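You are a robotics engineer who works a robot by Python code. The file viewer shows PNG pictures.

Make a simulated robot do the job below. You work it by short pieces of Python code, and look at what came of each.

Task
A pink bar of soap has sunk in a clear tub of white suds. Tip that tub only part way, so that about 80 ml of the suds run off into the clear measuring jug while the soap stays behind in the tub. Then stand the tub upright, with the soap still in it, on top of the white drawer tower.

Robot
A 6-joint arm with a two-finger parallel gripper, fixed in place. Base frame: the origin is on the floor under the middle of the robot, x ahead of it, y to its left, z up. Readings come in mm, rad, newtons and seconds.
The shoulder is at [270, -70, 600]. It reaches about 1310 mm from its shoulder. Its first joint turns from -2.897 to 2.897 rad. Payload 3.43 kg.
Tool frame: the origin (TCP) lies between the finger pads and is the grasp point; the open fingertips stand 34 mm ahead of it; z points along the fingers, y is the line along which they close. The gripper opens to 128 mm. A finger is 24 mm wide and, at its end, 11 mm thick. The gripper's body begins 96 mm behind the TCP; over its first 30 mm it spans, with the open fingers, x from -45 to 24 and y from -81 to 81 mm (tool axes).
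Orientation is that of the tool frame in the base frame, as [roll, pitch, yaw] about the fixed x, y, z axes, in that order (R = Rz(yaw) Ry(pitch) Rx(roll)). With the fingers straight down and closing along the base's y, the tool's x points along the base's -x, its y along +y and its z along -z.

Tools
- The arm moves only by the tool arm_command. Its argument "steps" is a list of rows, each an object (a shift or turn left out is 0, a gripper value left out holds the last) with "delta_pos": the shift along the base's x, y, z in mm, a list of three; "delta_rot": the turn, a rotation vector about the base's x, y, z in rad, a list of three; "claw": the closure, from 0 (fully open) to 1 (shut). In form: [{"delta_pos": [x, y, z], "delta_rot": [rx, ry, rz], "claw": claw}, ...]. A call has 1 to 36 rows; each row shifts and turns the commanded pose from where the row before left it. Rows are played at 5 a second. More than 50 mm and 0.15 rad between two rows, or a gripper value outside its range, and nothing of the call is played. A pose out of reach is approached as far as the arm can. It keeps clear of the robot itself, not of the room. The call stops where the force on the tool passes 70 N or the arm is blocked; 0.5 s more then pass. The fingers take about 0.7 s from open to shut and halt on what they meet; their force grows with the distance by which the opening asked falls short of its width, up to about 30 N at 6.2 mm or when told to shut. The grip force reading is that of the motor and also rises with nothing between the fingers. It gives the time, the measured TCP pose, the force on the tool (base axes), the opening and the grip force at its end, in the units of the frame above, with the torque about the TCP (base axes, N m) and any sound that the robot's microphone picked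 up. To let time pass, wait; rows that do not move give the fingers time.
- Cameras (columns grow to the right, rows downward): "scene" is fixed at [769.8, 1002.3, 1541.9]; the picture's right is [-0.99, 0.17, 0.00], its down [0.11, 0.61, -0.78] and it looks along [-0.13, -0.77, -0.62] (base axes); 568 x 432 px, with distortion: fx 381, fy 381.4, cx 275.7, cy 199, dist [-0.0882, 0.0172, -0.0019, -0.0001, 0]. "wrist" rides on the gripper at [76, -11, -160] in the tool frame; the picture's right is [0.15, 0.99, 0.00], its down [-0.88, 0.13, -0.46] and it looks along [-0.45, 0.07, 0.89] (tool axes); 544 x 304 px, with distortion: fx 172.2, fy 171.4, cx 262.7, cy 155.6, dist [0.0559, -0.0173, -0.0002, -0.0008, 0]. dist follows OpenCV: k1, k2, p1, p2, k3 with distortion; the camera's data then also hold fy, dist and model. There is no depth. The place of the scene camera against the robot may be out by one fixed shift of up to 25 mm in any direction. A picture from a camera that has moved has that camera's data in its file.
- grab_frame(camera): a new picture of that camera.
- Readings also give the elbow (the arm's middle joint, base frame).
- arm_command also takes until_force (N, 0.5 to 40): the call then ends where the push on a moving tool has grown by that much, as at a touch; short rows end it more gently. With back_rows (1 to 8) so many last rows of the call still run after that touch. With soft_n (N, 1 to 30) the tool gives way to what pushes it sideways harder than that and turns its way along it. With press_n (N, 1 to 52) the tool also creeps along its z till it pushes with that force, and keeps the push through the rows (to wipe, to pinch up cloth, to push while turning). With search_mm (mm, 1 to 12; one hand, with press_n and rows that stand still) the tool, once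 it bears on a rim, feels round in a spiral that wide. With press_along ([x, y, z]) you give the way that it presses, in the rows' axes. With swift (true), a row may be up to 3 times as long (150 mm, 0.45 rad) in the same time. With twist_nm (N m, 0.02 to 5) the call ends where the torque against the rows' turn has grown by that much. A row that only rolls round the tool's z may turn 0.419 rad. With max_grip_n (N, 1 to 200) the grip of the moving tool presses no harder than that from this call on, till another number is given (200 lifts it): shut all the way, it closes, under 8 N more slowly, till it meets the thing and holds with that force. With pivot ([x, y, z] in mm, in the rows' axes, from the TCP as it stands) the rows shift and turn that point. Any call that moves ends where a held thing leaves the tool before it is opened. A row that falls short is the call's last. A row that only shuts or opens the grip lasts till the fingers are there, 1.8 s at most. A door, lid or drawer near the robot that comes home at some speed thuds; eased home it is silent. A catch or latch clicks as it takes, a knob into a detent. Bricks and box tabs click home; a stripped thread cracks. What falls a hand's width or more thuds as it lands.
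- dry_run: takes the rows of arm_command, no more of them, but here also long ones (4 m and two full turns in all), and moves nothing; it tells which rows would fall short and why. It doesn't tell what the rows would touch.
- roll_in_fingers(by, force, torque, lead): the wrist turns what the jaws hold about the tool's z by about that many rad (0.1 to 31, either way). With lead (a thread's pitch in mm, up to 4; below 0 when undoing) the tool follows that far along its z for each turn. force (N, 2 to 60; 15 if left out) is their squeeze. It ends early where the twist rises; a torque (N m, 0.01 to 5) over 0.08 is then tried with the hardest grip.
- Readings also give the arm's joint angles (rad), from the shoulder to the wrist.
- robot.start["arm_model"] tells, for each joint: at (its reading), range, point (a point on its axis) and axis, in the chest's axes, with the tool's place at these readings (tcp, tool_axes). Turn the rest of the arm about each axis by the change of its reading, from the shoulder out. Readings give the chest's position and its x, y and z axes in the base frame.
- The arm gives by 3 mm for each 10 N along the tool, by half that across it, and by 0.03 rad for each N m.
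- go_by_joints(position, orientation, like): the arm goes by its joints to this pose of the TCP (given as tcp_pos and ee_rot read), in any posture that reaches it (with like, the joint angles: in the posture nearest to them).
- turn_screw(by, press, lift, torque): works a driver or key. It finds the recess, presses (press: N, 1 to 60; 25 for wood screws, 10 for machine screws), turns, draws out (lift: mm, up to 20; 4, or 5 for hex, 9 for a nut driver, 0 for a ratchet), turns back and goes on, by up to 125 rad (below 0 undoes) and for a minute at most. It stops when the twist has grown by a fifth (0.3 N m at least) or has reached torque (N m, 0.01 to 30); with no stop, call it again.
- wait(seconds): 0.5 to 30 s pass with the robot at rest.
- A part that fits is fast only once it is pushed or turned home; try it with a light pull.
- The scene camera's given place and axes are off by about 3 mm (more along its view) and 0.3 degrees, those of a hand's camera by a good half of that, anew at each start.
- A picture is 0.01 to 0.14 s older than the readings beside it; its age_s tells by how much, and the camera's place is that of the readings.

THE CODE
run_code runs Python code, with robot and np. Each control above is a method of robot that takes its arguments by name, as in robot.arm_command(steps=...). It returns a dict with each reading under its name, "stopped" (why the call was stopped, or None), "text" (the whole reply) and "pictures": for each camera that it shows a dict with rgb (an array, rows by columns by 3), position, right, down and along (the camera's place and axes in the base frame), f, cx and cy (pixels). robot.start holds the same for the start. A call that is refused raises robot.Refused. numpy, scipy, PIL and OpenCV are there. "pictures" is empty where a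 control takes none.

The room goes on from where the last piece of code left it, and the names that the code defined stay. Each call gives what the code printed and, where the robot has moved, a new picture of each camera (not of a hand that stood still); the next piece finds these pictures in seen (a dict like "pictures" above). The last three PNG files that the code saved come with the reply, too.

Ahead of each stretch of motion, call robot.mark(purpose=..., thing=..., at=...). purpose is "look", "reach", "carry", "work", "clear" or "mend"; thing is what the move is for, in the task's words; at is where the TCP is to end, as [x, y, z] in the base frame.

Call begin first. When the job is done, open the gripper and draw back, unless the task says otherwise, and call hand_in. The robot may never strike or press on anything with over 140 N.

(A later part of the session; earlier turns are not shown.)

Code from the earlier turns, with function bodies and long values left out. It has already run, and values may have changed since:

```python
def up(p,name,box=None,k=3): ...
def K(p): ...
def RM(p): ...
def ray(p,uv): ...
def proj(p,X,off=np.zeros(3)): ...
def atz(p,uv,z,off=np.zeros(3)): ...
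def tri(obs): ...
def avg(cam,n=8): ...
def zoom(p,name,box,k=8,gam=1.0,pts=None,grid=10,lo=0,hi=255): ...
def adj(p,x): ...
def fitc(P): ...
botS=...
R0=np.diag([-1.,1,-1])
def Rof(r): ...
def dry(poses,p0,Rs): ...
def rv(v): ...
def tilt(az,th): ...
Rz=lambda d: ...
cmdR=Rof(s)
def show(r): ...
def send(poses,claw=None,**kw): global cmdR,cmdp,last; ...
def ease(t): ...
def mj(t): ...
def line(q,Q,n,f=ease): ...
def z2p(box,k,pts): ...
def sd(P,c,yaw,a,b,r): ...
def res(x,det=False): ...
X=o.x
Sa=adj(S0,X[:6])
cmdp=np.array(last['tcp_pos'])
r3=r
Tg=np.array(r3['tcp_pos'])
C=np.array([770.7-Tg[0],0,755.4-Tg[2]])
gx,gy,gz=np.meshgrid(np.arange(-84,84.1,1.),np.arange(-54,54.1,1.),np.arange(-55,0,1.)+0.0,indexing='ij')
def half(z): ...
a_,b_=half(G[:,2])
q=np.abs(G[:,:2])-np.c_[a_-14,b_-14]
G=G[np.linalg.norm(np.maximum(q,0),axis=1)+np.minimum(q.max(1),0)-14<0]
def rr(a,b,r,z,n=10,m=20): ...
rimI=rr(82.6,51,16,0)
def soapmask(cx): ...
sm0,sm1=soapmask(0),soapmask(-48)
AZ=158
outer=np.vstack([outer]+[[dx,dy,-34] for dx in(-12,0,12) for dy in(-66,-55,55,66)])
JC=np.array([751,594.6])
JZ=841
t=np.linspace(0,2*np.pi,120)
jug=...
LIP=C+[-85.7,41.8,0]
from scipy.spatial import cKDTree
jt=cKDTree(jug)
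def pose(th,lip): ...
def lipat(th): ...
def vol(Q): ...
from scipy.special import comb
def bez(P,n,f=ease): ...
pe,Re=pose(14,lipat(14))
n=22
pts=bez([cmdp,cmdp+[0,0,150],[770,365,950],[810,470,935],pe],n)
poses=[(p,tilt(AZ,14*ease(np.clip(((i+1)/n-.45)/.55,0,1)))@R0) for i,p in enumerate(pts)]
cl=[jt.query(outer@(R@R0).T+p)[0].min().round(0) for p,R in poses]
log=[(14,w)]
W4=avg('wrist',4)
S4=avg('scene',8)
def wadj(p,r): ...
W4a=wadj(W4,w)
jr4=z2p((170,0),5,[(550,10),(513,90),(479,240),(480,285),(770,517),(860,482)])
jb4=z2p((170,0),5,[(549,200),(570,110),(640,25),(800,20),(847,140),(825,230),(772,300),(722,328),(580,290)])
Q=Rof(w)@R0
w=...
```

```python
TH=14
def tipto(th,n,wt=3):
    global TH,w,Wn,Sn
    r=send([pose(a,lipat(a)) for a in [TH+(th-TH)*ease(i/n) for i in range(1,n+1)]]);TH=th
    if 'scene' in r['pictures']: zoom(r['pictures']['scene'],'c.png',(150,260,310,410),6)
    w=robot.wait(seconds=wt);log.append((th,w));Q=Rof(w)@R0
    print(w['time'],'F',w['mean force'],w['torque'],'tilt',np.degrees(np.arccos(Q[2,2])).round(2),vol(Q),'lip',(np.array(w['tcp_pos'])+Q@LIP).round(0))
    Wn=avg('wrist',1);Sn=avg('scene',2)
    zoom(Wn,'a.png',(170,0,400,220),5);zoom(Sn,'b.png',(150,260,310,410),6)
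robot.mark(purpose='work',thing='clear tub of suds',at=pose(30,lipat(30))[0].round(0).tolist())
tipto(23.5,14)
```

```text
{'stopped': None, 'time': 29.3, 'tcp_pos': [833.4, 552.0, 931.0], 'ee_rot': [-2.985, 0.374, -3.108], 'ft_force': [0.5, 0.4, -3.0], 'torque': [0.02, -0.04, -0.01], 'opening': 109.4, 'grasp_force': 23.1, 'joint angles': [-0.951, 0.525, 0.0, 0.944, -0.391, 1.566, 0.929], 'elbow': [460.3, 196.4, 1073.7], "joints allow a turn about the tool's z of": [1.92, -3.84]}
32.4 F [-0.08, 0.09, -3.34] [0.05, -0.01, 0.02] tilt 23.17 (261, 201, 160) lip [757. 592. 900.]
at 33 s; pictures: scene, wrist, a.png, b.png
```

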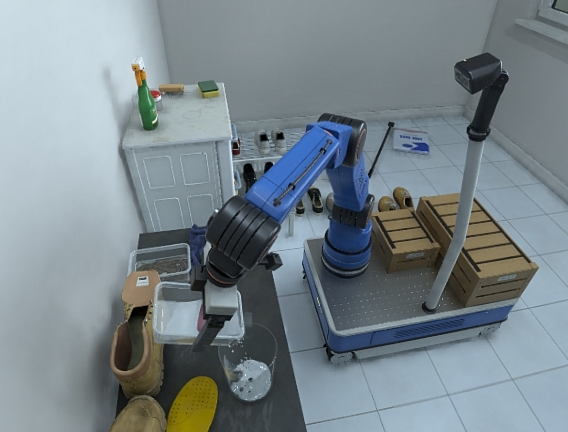

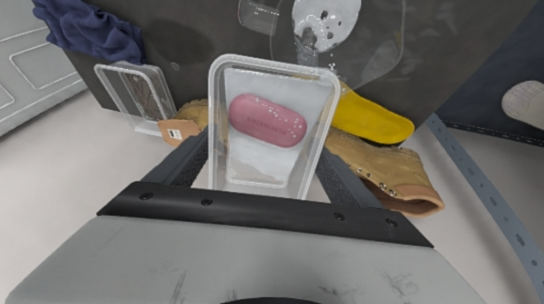

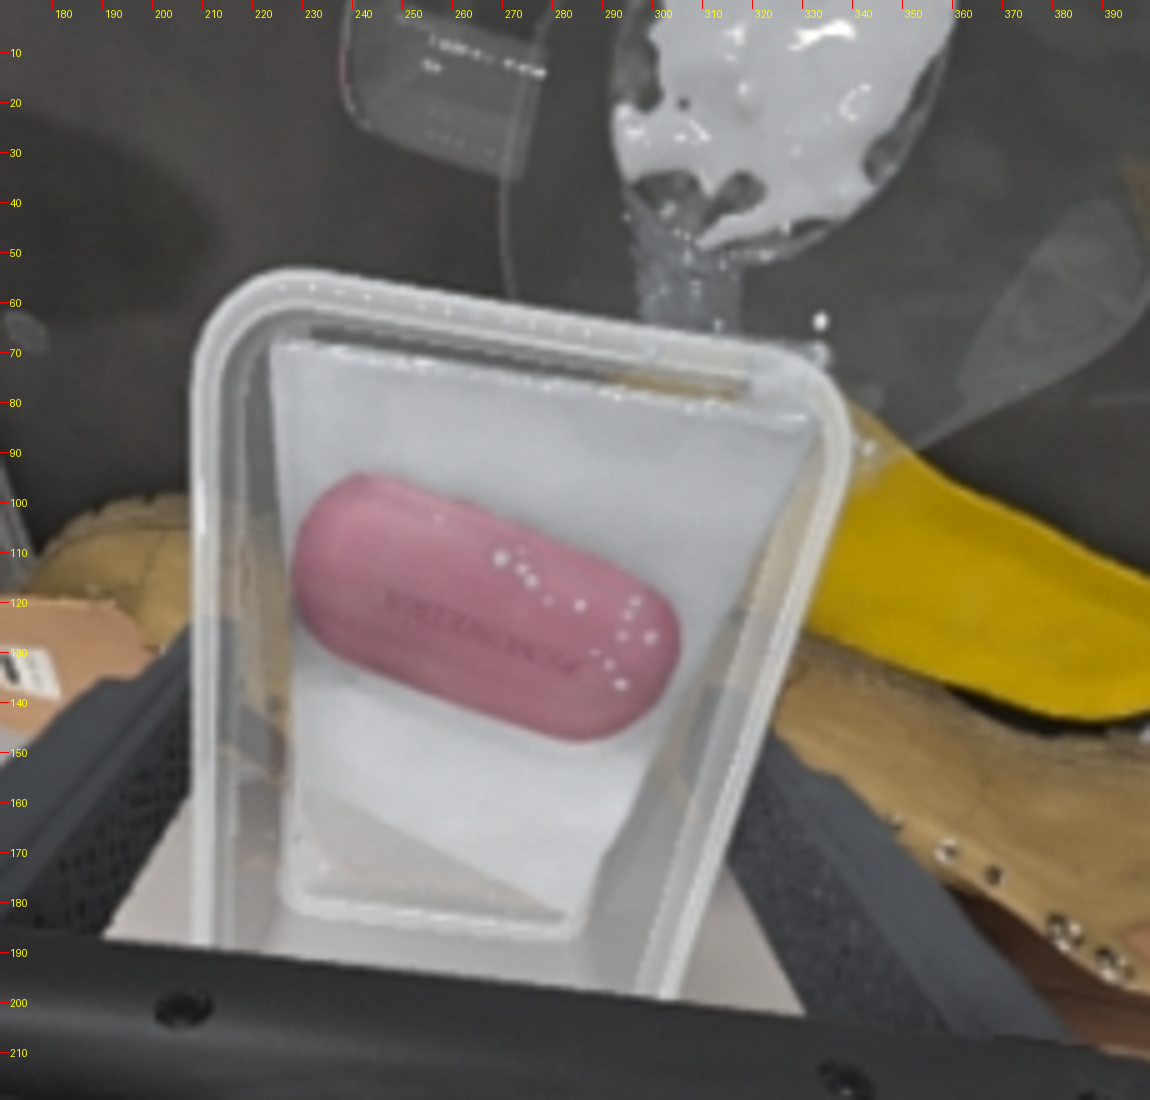

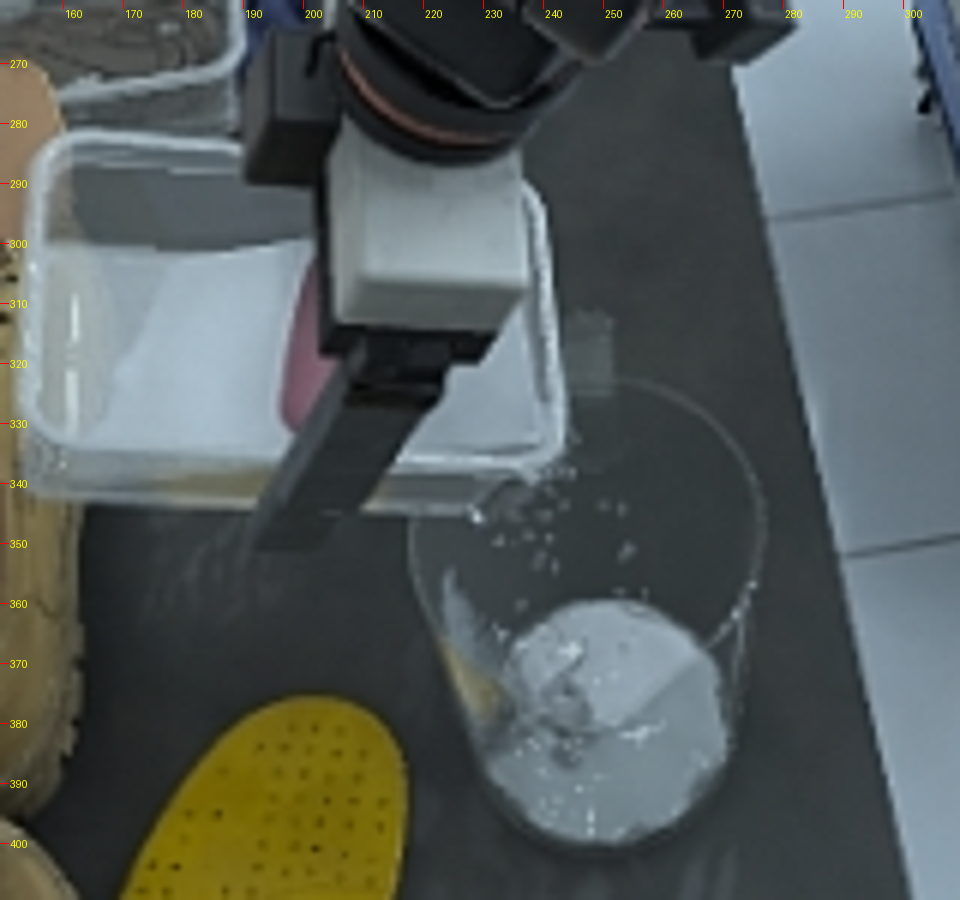

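```python
def lipat(th): return np.array([743,597,np.interp(th,[0,15,25,35,45,55],[912,905,896,888,879,868])])
r=send(line(*pose(23.5,lipat(23.5)),7))
def look(n=2,wt=2):
    global w,Wn,Sn
    for i in range(n):
        w=robot.wait(seconds=wt);log.append((TH,w));Q=Rof(w)@R0
        print(w['time'],'F',w['mean force'],w['torque'],'tilt',np.degrees(np.arccos(Q[2,2])).round(2),'lip',(np.array(w['tcp_pos'])+Q@LIP).round(0))
    Wn=avg('wrist',1);Sn=avg('scene',1)
    zoom(Wn,'a.png',(170,0,400,220),5);zoom(Sn,'b.png',(150,260,310,410),6)
look()
```

```text
{'stopped': None, 'time': 38.4, 'tcp_pos': [822.2, 554.5, 928.5], 'ee_rot': [-2.984, 0.374, -3.11], 'ft_force': [0.3, 0.4, -3.5], 'torque': [-0.02, -0.03, 0.04], 'opening': 109.2, 'grasp_force': 22.6, 'joint angles': [-0.963, 0.517, 0.0, 0.965, -0.393, 1.56, 0.946], 'elbow': [453.8, 191.8, 1073.8], "joints allow a turn about the tool's z of": [1.92, -3.84]}
40.6 F [0.01, -0.1, -3.1] [-0.02, -0.04, -0.01] tilt 23.17 lip [746. 594. 897.]
42.7 F [0.0, -0.01, -2.98] [0.0, -0.05, -0.02] tilt 23.17 lip [746. 594. 898.]
at 43 s; pictures: scene, wrist, a.png, b.png
```

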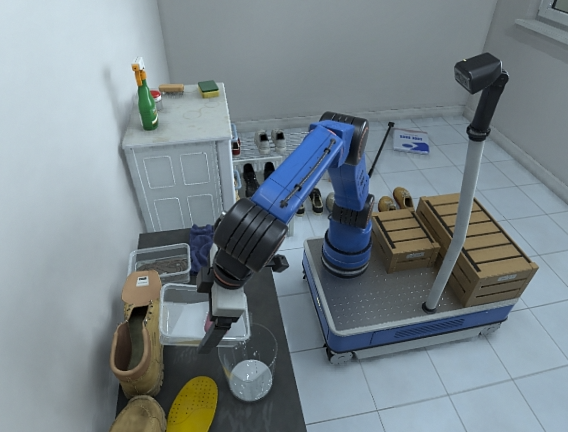

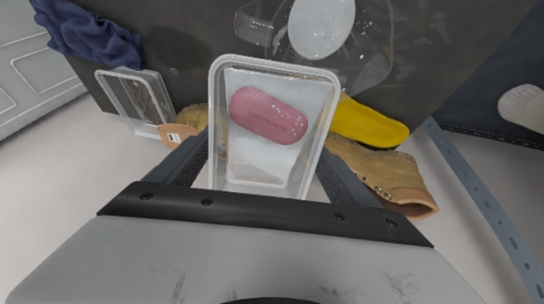

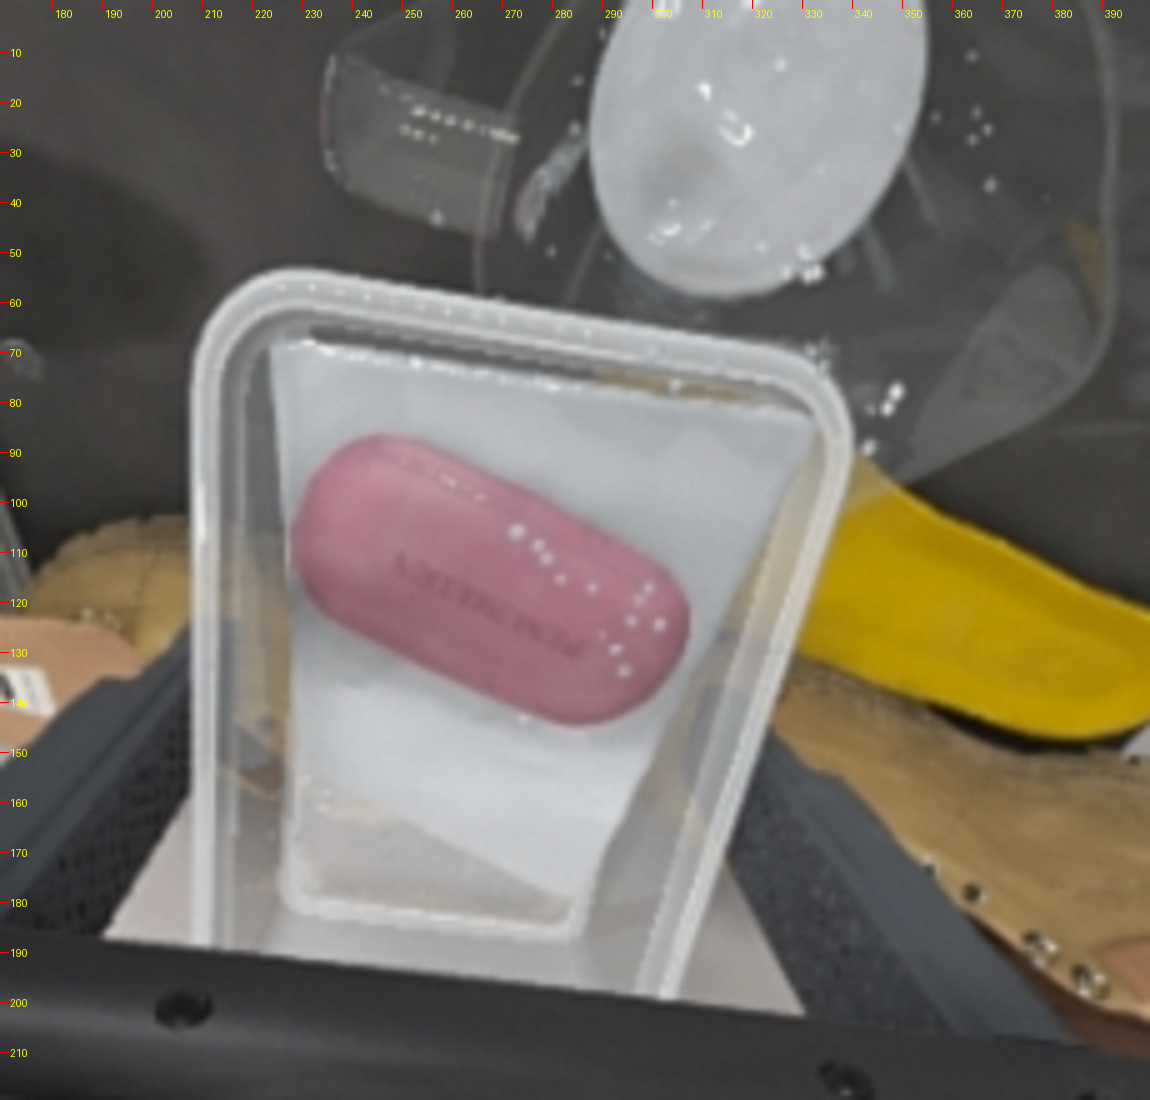

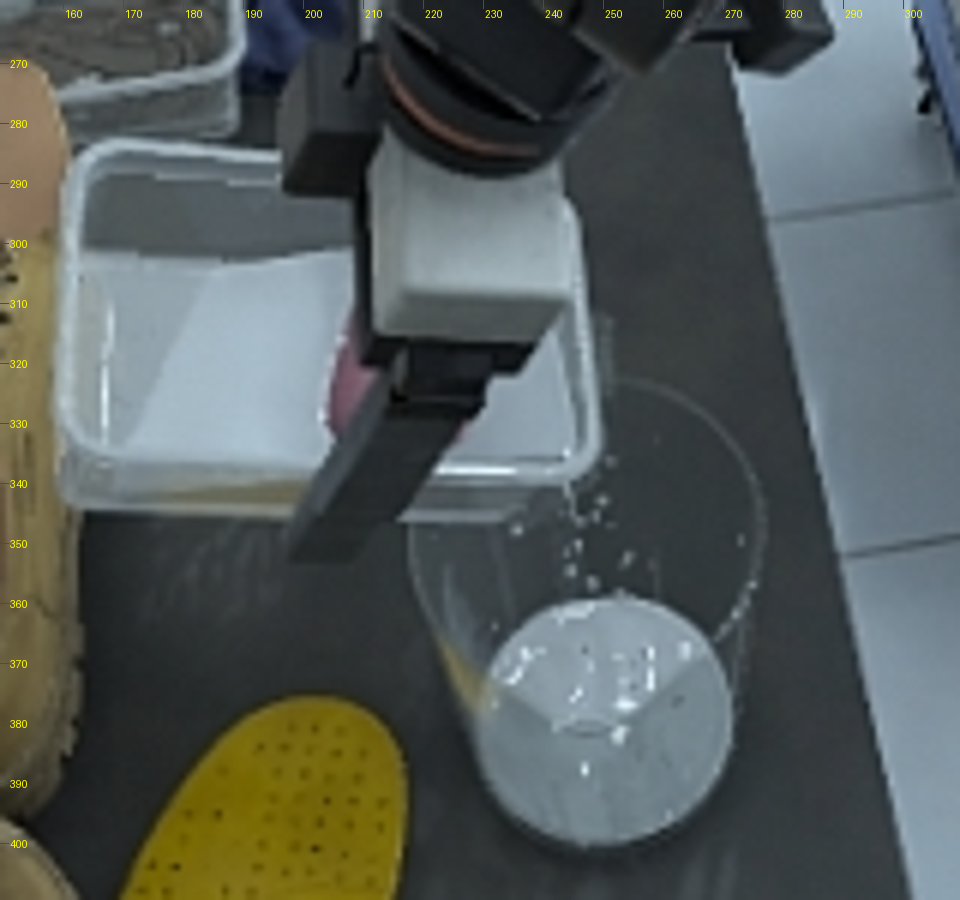

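```python
def tip(th,n):
    global TH
    r=send([pose(a,lipat(a)) for a in [TH+(th-TH)*ease(i/n) for i in range(1,n+1)]]);TH=th;return r
ml=lambda w:(w['mean force'][2]+3.43)/9.81e-3
tip(25.4,6)
ts=[];vs=[];done=False
for i in range(7):
    w=robot.wait(seconds=1.5);log.append((TH,w));ts.append(w['time']-.75);vs.append(ml(w))
    est=np.polyval(np.polyfit(ts[-5:],vs[-5:],1),ts[-1]+.75) if len(ts)>=3 else vs[-1]
    print(w['time'],round(vs[-1]),round(est),np.degrees(np.arccos((Rof(w)@R0)[2,2])).round(2))
    if est>=78 and np.mean(vs[-2:])>=72: done=True;break
if done: tip(15,7)
Wn=avg('wrist',1);Sn=avg('scene',1)
zoom(Wn,'a.png',(170,0,400,220),5);zoom(Sn,'b.png',(150,260,310,410),6)
```

```text
{'stopped': None, 'time': 48.2, 'tcp_pos': [819.2, 556.0, 931.0], 'ee_rot': [-2.964, 0.407, -3.102], 'ft_force': [0.1, -0.3, -2.2], 'torque': [-0.03, -0.05, 0.0], 'opening': 109.2, 'grasp_force': 22.6, 'joint angles': [-0.977, 0.511, 0.0, 0.981, -0.433, 1.55, 0.962], 'elbow': [447.2, 193.0, 1077.9], "joints allow a turn about the tool's z of": [1.92, -3.84]}
49.9 47 47 25.22
51.5 45 45 25.22
53.1 63 64 25.22
54.7 68 72 25.22
56.4 65 73 25.22
58.0 68 74 25.22
59.6 58 62 25.22
at 60 s; pictures: scene, wrist, a.png, b.png
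```

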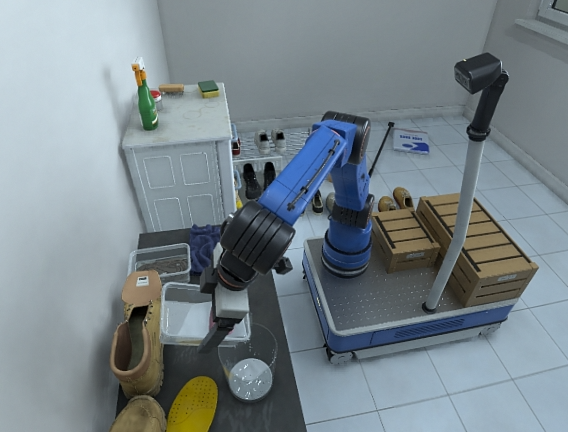

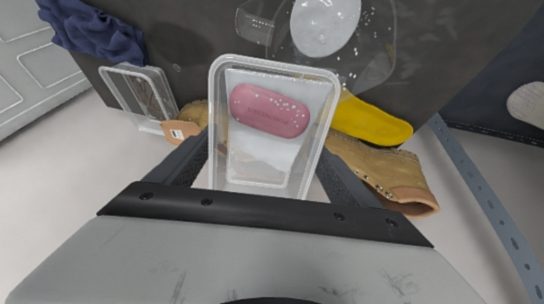

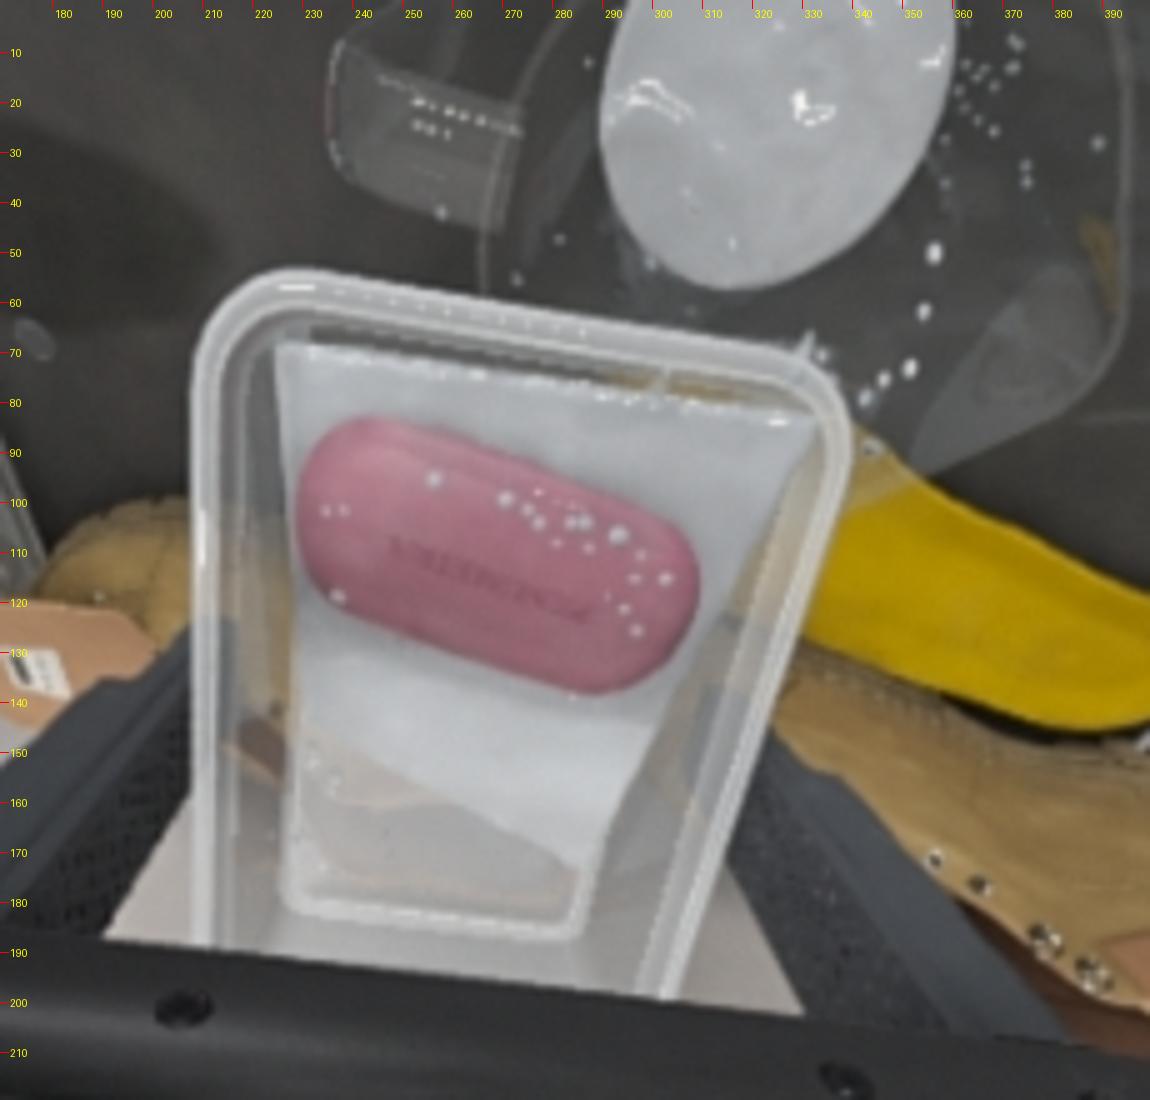

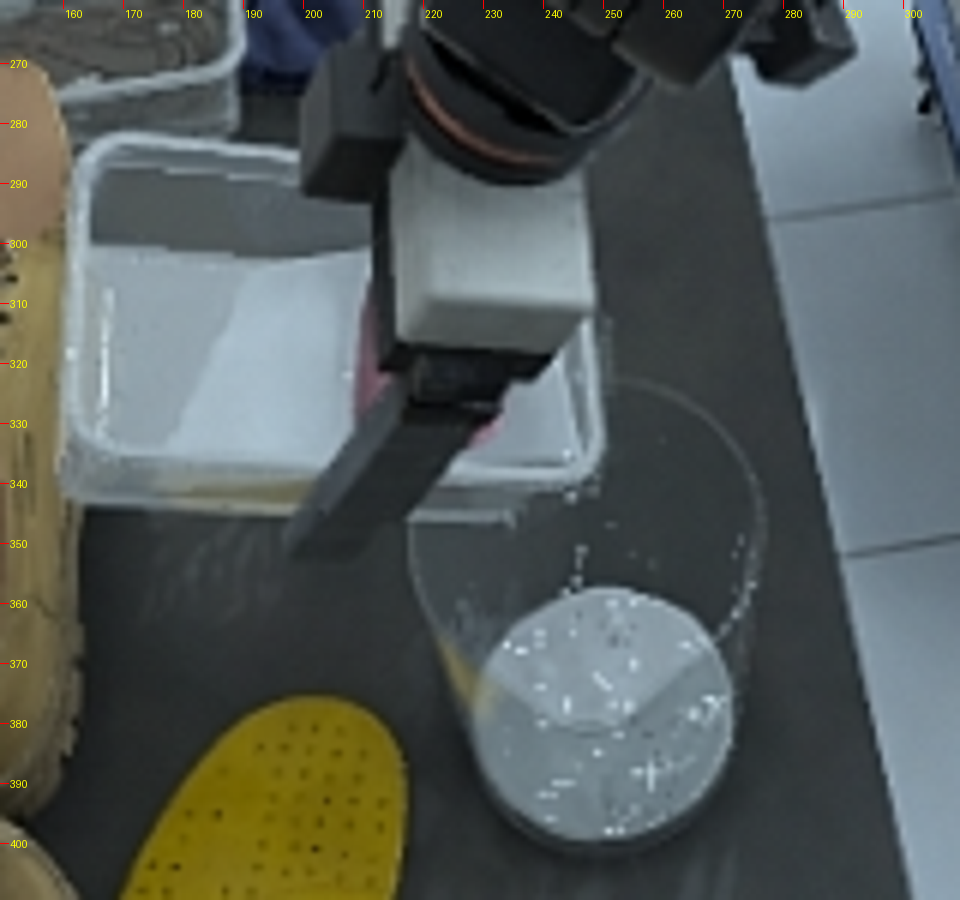

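```python
w=robot.wait(seconds=3);log.append((TH,w));v=ml(w);print(w['time'],round(v))
est=.55*v+.45*70
done=False
if est<76:
    tip(TH+min(1.0,max(.5,(80-est)/14)),3)
    vs=[]
    for i in range(4):
        w=robot.wait(seconds=2);log.append((TH,w));vs.append(ml(w))
        print(w['time'],round(vs[-1]),np.degrees(np.arccos((Rof(w)@R0)[2,2])).round(2))
        if len(vs)>=2 and np.mean(vs[-2:])>=77: done=True;break
else:
    if est<79: robot.wait(seconds=3)
    done=True
if done:
    tip(14,8);w=robot.wait(seconds=5);log.append((TH,w));print(w['time'],w['mean force'],round(ml(w)))
Wn=avg('wrist',1);Sn=avg('scene',1)
zoom(Wn,'a.png',(170,0,400,220),5);zoom(Sn,'b.png',(150,260,310,410),6)
```

```text
66.7 69
{'stopped': None, 'time': 67.6, 'tcp_pos': [821.1, 557.3, 931.0], 'ee_rot': [-2.962, 0.414, -3.101], 'ft_force': [0.5, 0.1, -2.7], 'torque': [-0.01, -0.04, 0.02], 'opening': 109.2, 'grasp_force': 22.4, 'joint angles': [-0.979, 0.51, 0.0, 0.984, -0.442, 1.546, 0.965], 'elbow': [445.8, 194.3, 1077.2], "joints allow a turn about the tool's z of": [1.92, -3.84]}
69.7 91 25.81
71.9 62 25.81
74.0 83 25.81
76.1 83 25.81
{'stopped': None, 'time': 78.2, 'tcp_pos': [824.1, 554.5, 923.8], 'ee_rot': [-3.052, 0.223, -3.129], 'ft_force': [0.7, 0.5, -2.6], 'torque': [0.0, -0.04, -0.01], 'opening': 109.2, 'grasp_force': 22.2, 'joint angles': [-0.915, 0.545, 0.0, 0.902, -0.232, 1.623, 0.89], 'elbow': [476.4, 195.5, 1067.7], "joints allow a turn about the tool's z of": [2.094, -3.84]}
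83.3 [0.0, -0.01, -2.64] 81
at 84 s; pictures: scene, wrist, a.png, b.png
```

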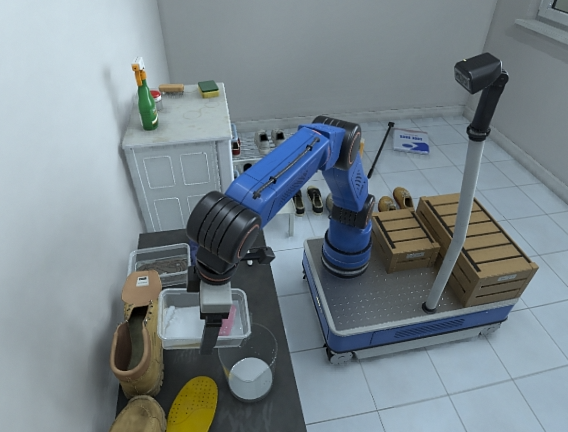

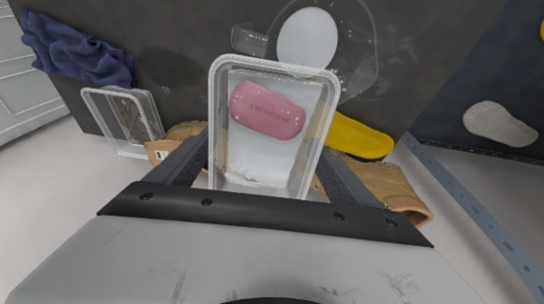

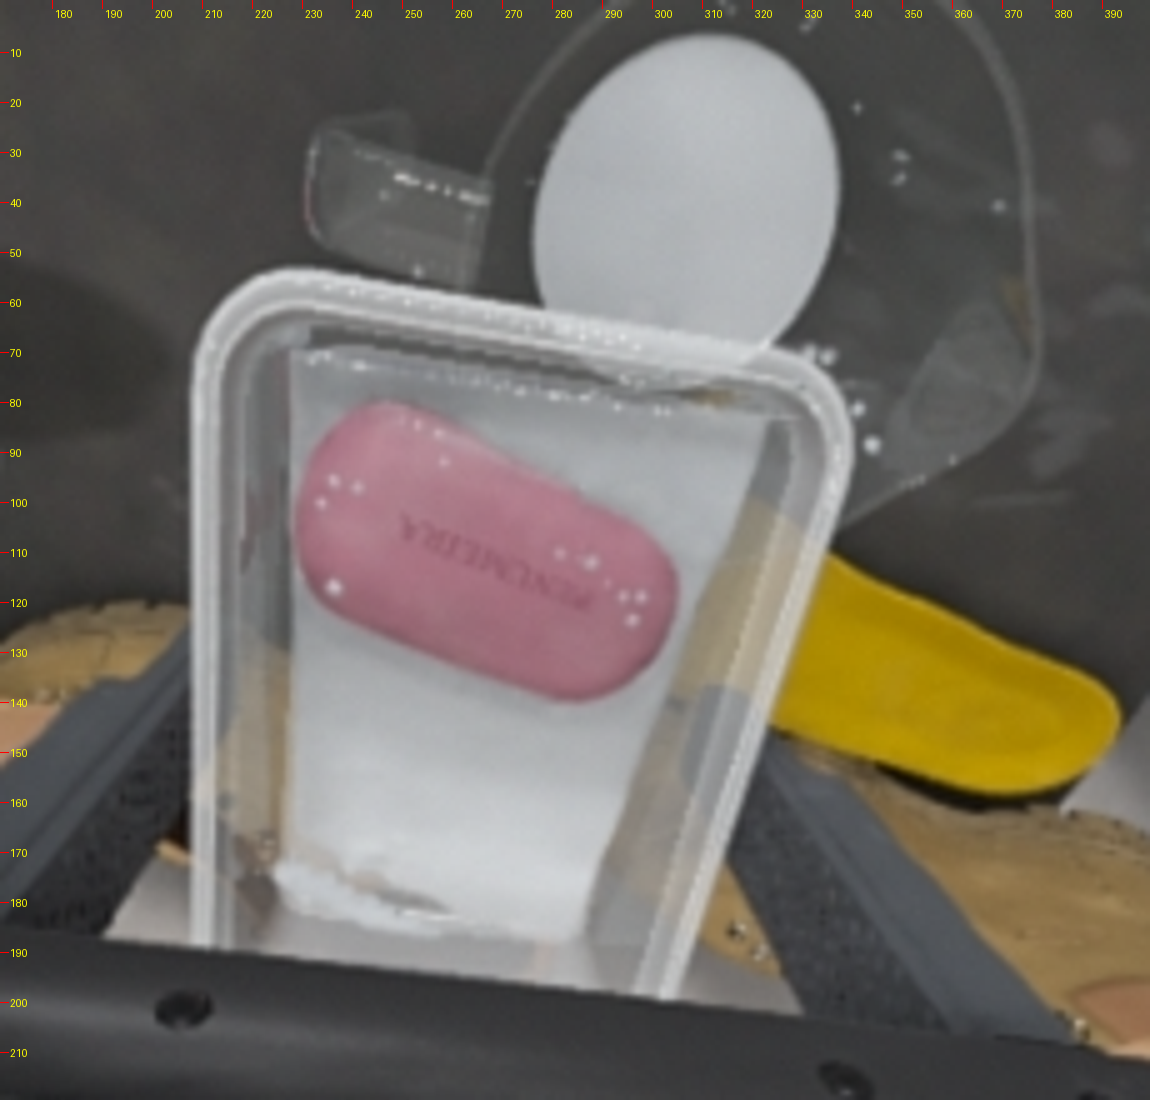

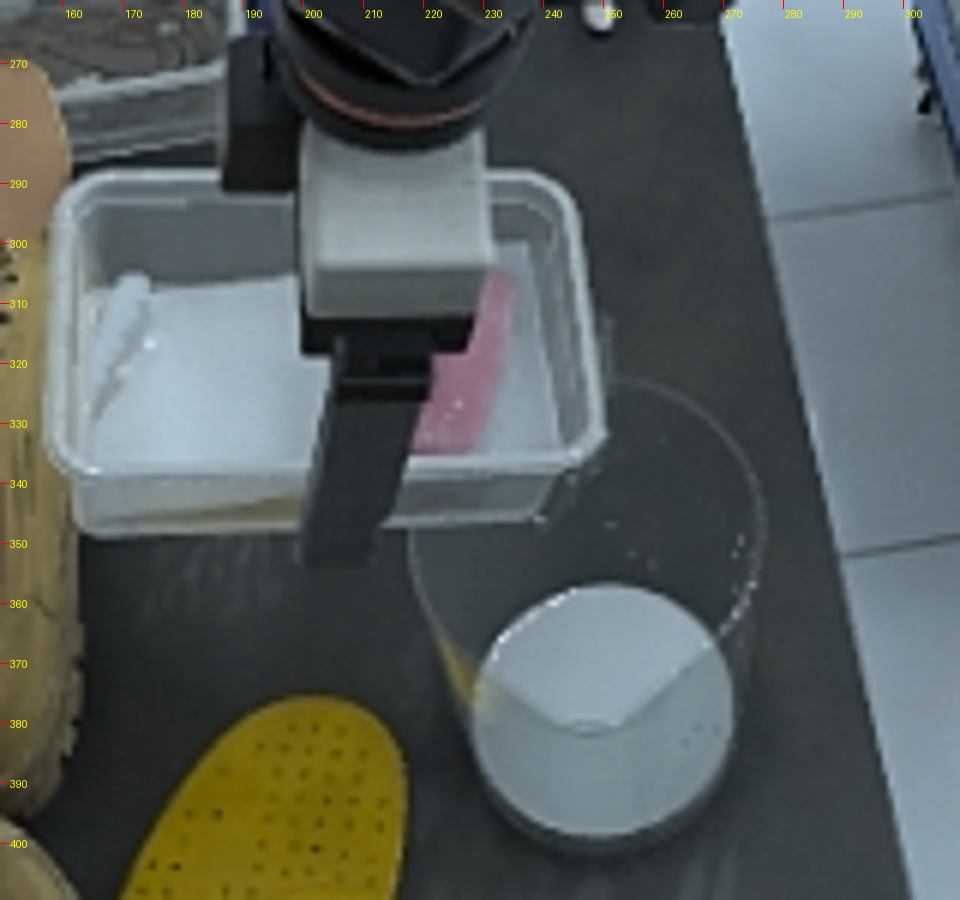

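```python
S5=avg('scene',8);W5=avg('wrist',2)
liq=z2p((150,260),6,[(612,582),(680,603),(720,650),(734,712),(715,780),(660,825),(595,836),(525,815),(483,770),(472,715),(495,645),(545,600)])
print('bottom',fitc([atz(Sa,u,701) for u in botS]))
for z in(709,712,715): print(z,fitc([atz(Sa,u,z) for u in liq]))
zoom(S5,'a.png',(185,290,305,432),8,lo=20,hi=160)
n=28;pe=np.array([824,-205,1026.])
pts=bez([cmdp,[822,525,1040],[818,150,1110],[824,-205,1130],pe],n)
poses=[(p,tilt(AZ,14*(1-ease(np.clip((i+1)/n/.35,0,1))))@R0) for i,p in enumerate(pts)]
print(np.array([jt.query(outer@(R@R0).T+p)[0].min().round(0) for p,R in poses[:10]]))
print([p.round(0).tolist() for p in pts[::2]])
print(dry(poses,cmdp,cmdR))
print('tower',[atz(Sa,uv,952).round(0).tolist() for uv in[(231,136),(122,145),(222.5,82),(150,129.5),(157.5,123),(210,97.5),(160,108)]])
```

```text
bottom (array([751.6, 596. ,  48.5]), np.float64(1.06))
709 (array([751. , 593.7,  50. ]), np.float64(0.61))
712 (array([751.1, 595.1,  49.8]), np.float64(0.6))
715 (array([751.1, 596.6,  49.6]), np.float64(0.6))
[ 19.  28.  41.  57.  73.  91. 110. 128. 152. 180.]
[[823.0, 555.0, 925.0], [822.0, 544.0, 946.0], [822.0, 512.0, 976.0], [822.0, 460.0, 1005.0], [821.0, 392.0, 1031.0], [821.0, 313.0, 1053.0], [821.0, 228.0, 1070.0], [821.0, 140.0, 1083.0], [822.0, 53.0, 1090.0], [822.0, -29.0, 1092.0], [823.0, -101.0, 1087.0], [823.0, -160.0, 1073.0], [824.0, -196.0, 1050.0], [824.0, -205.0, 1029.0]]
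every row is in reach
tower [[721.0, -74.0, 952.0], [1062.0, -81.0, 952.0], [720.0, -532.0, 952.0], [983.0, -167.0, 952.0], [961.0, -210.0, 952.0], [776.0, -385.0, 952.0], [961.0, -328.0, 952.0]]
at 90 s; pictures: scene, wrist, a.png
```

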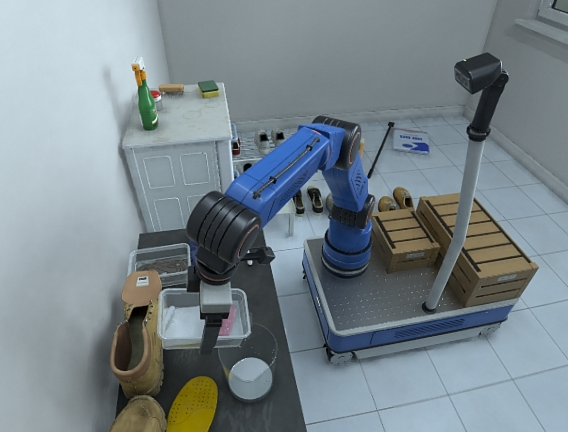

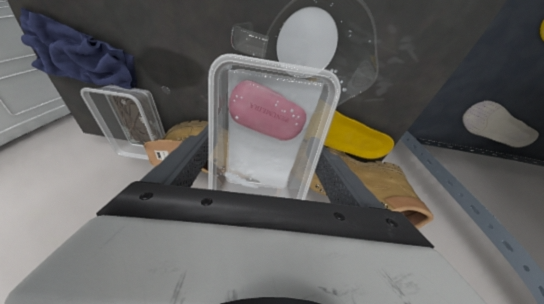

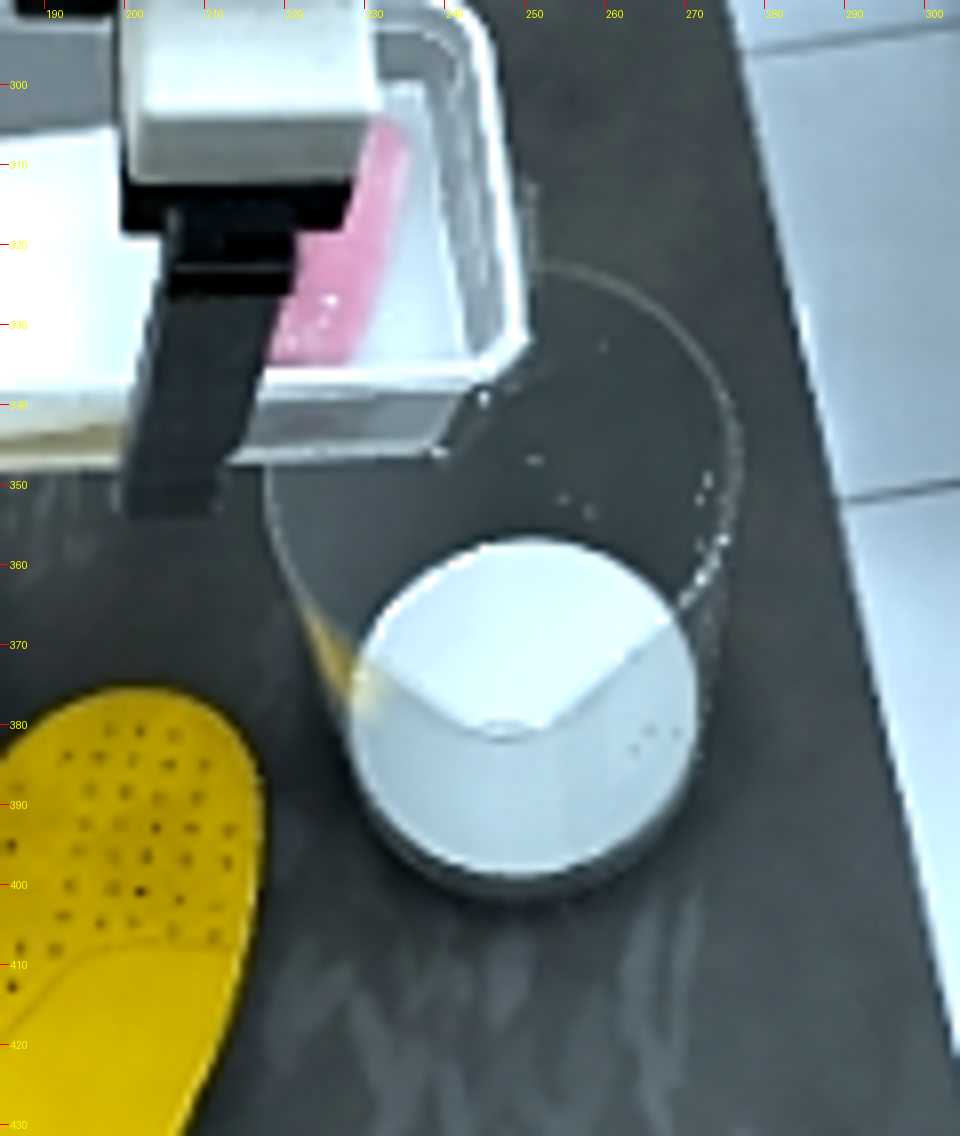

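```python
robot.mark(purpose='carry',thing='clear tub with the soap',at=[824,-205,1004])
r=send(poses)
W6=avg('wrist',2);S6=avg('scene',3);r6=r
zoom(W6,'a.png',(0,0,544,304),3,grid=20);zoom(S6,'b.png',(110,40,260,170),7)
```

```text
{'stopped': None, 'time': 97.1, 'tcp_pos': [824.6, -207.3, 1026.4], 'ee_rot': [3.138, -0.002, -3.138], 'ft_force': [0.2, 0.4, -2.0], 'torque': [-0.02, -0.03, 0.03], 'opening': 109.2, 'grasp_force': 22.7, 'joint angles': [0.241, 0.087, 0.0, 1.342, 0.002, 1.714, -0.244], 'elbow': [360.2, -93.2, 1165.6], "joints allow a turn about the tool's z of": [3.142, -2.618]}
at 97 s; pictures: scene, wrist, a.png, b.png
```

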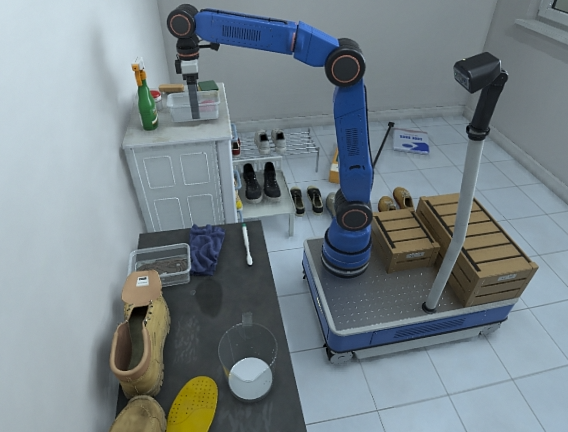

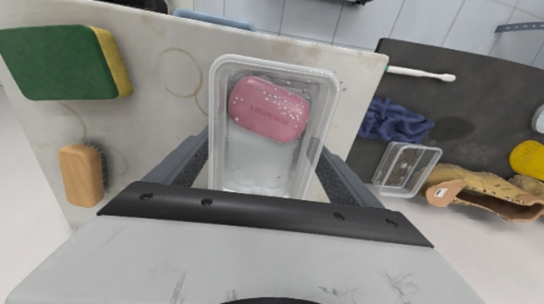

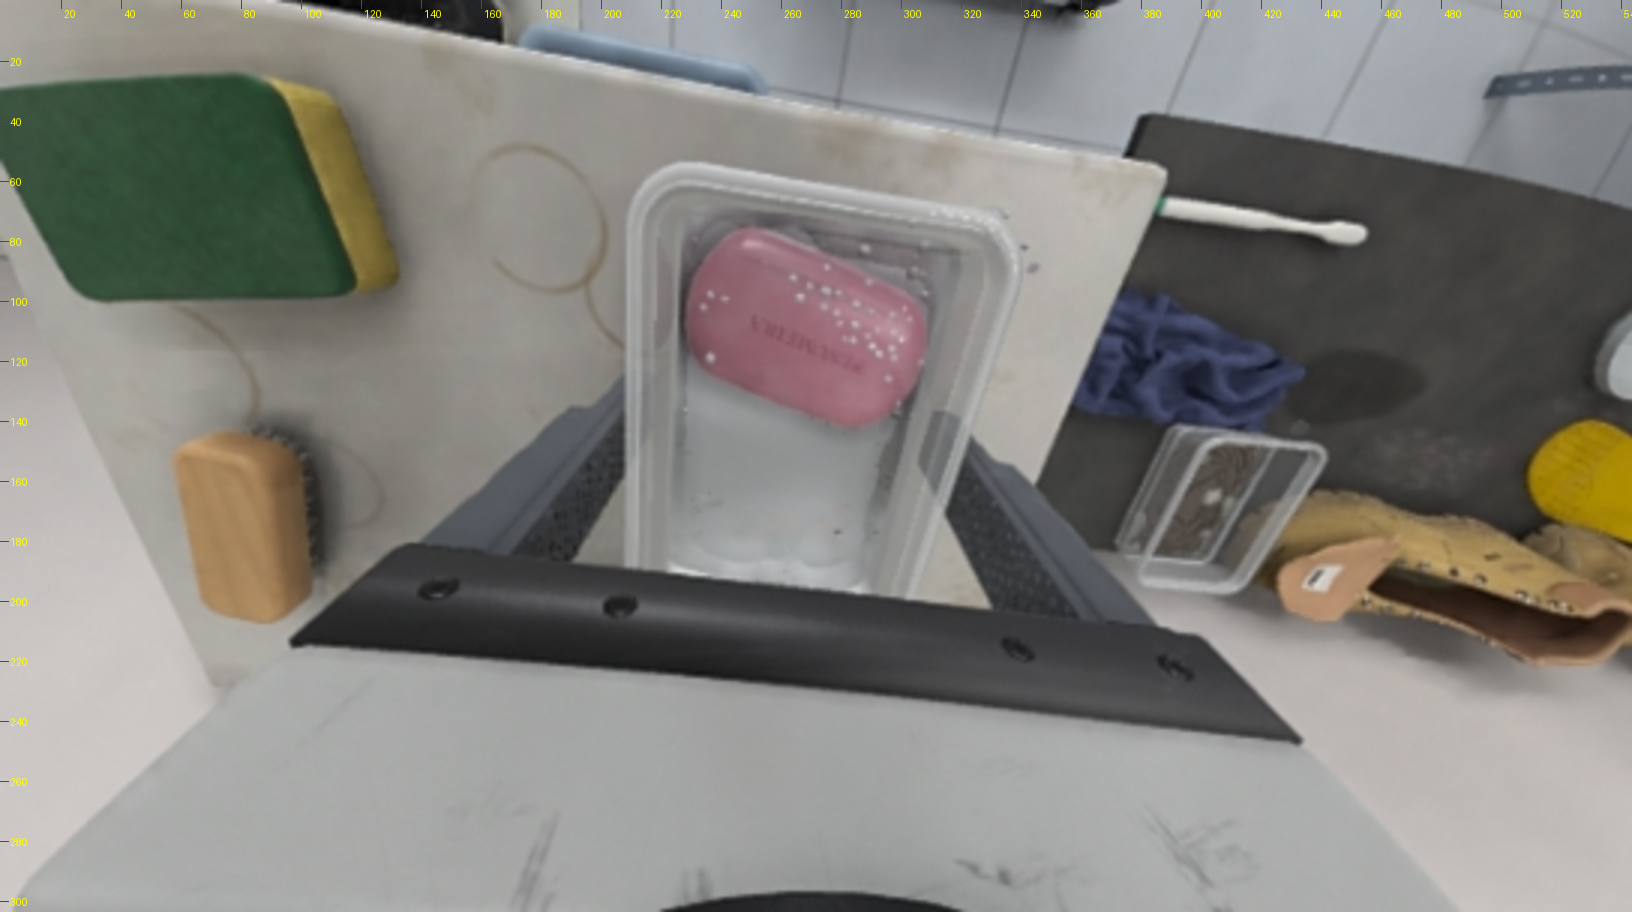

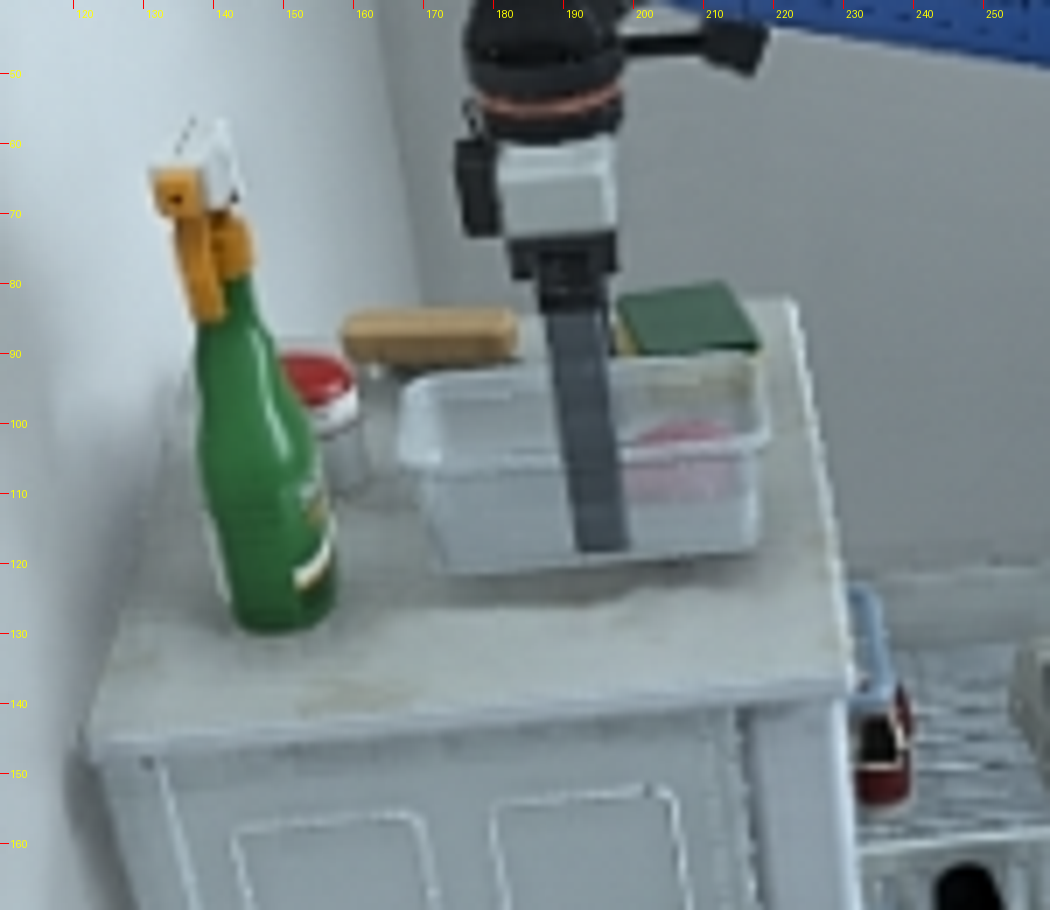

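```python
W6a=wadj(W6,r6);print(tri([(Sa,(211.5,104)),(W6a,(179.5,72.5))]),tri([(Sa,(231,136)),(W6a,(388,55.5))]))
dz=np.cumsum([3,4,4,3,2,2,2,2,2,2,2,2,2,2,2])
r=send([(cmdp+[min(d,10)*.3,0,-d],R0) for d in dz],until_force=3)
w=robot.wait(seconds=0.6);show(w)
```

```text
(array([ 770.91487524, -313.7778318 ,  957.1069863 ]), [2.0, 2.0]) (array([717.86903525, -76.70746963, 950.77434229]), [2.7, 2.7])
{'stopped': "stopped in row 7: the force on the tool changed by as much as was asked; the commanded pose now lies on the row's line, as far along as the tool got", 'time': 99.0, 'tcp_pos': [829.7, -206.9, 1009.7], 'ee_rot': [3.138, -0.004, -3.138], 'ft_force': [0.2, 0.1, -2.7], 'torque': [0.01, -0.03, -0.01], 'opening': 109.2, 'grasp_force': 22.7, 'joint angles': [0.239, 0.089, 0.0, 1.374, 0.002, 1.682, -0.243], 'elbow': [361.4, -96.0, 1164.6], "joints allow a turn about the tool's z of": [3.142, -2.618], 'stopped in row 7': "the force on the tool changed by as much as was asked; the commanded pose now lies on the row's line, as far along as the tool got"}
{'stopped': None, 'time': 99.6, 'tcp_pos': [829.7, -206.9, 1009.8], 'ee_rot': [3.138, -0.004, -3.138], 'ft_force': [-0.3, -0.3, -2.5], 'mean force': [-0.3, -0.04, -2.48], 'torque': [0.0, -0.02, -0.01], 'opening': 109.2, 'grasp_force': 22.4, 'joint angles': [0.239, 0.089, 0.0, 1.374, 0.002, 1.682, -0.243], 'elbow': [364.2, -91.1, 1162.9]}
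at 100 s; pictures: scene, wrist
```

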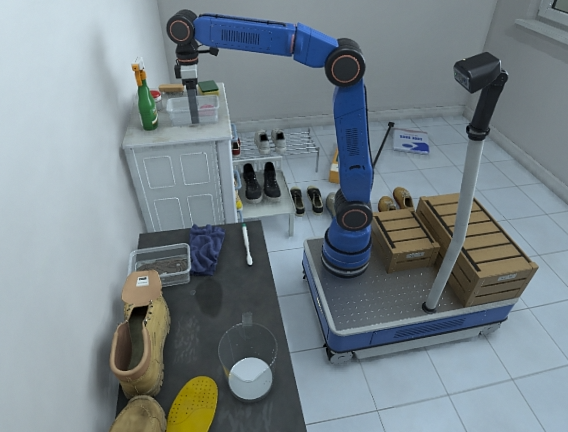

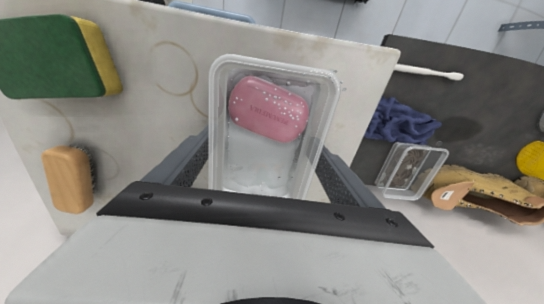

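```python
q=cmdp+[0,0,-1.5];Rk=cmdR
r=send([(cmdp+[0,0,-.8],Rk)]+[(q,Rk)]*5)
```

```text
{'stopped': None, 'time': 100.9, 'tcp_pos': [829.2, -207.2, 1010.5], 'ee_rot': [3.141, -0.004, -3.138], 'ft_force': [-0.2, -0.6, -0.2], 'mean force': [-0.16, -0.13, -0.73], 'torque': [-0.09, 0.06, 0.04], 'opening': 109.2, 'grasp_force': 22.4, 'joint angles': [0.237, 0.087, 0.0, 1.375, -0.002, 1.681, -0.241], 'elbow': [363.3, -89.9, 1164.0], "joints allow a turn about the tool's z of": [3.142, -2.618]}
at 101 s; pictures: scene, wrist
```

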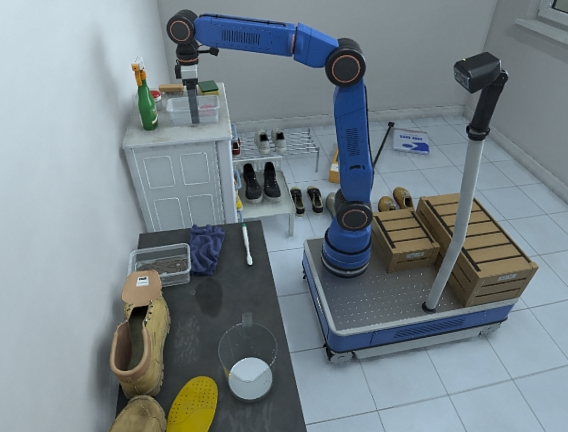

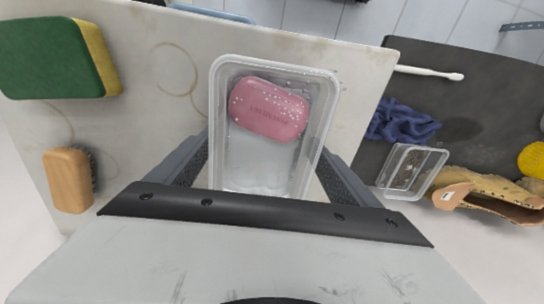

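```python
pe=cmdp+[-95,15,135];p0=cmdp.copy();n=10
poses=[(p0,Rk)]*5
for i in range(1,n+1):
    t=i/n;h=ease(np.clip((t-.4)/.6,0,1));poses.append((p0+(pe-p0)*[h,h,ease(t)],Rk))
d=dry(poses,cmdp,cmdR);print(d);assert 'every row' in d
robot.mark(purpose='clear',thing='clear tub with the soap',at=pe.round(0).tolist())
r=send(poses,claw=0)
W7=avg('wrist',2);S7=avg('scene',6)
zoom(W7,'a.png',(130,80,400,230),5,grid=20);zoom(S7,'b.png',(110,40,260,170),7);zoom(S7,'c.png',(100,210,320,432),5,hi=200)
```

```text
every row is in reach
{'stopped': None, 'time': 104.6, 'tcp_pos': [734.6, -193.1, 1143.0], 'ee_rot': [3.139, -0.004, -3.138], 'ft_force': [-0.2, -0.2, 0.0], 'torque': [0.0, -0.01, 0.02], 'opening': 128.0, 'grasp_force': 0.0, 'joint angles': [0.257, -0.005, 0.0, 1.192, 0.0, 1.957, -0.26], 'elbow': [309.7, -83.2, 1174.4], "joints allow a turn about the tool's z of": [3.142, -2.618]}
at 105 s; pictures: scene, wrist, a.png, b.png, c.png
```

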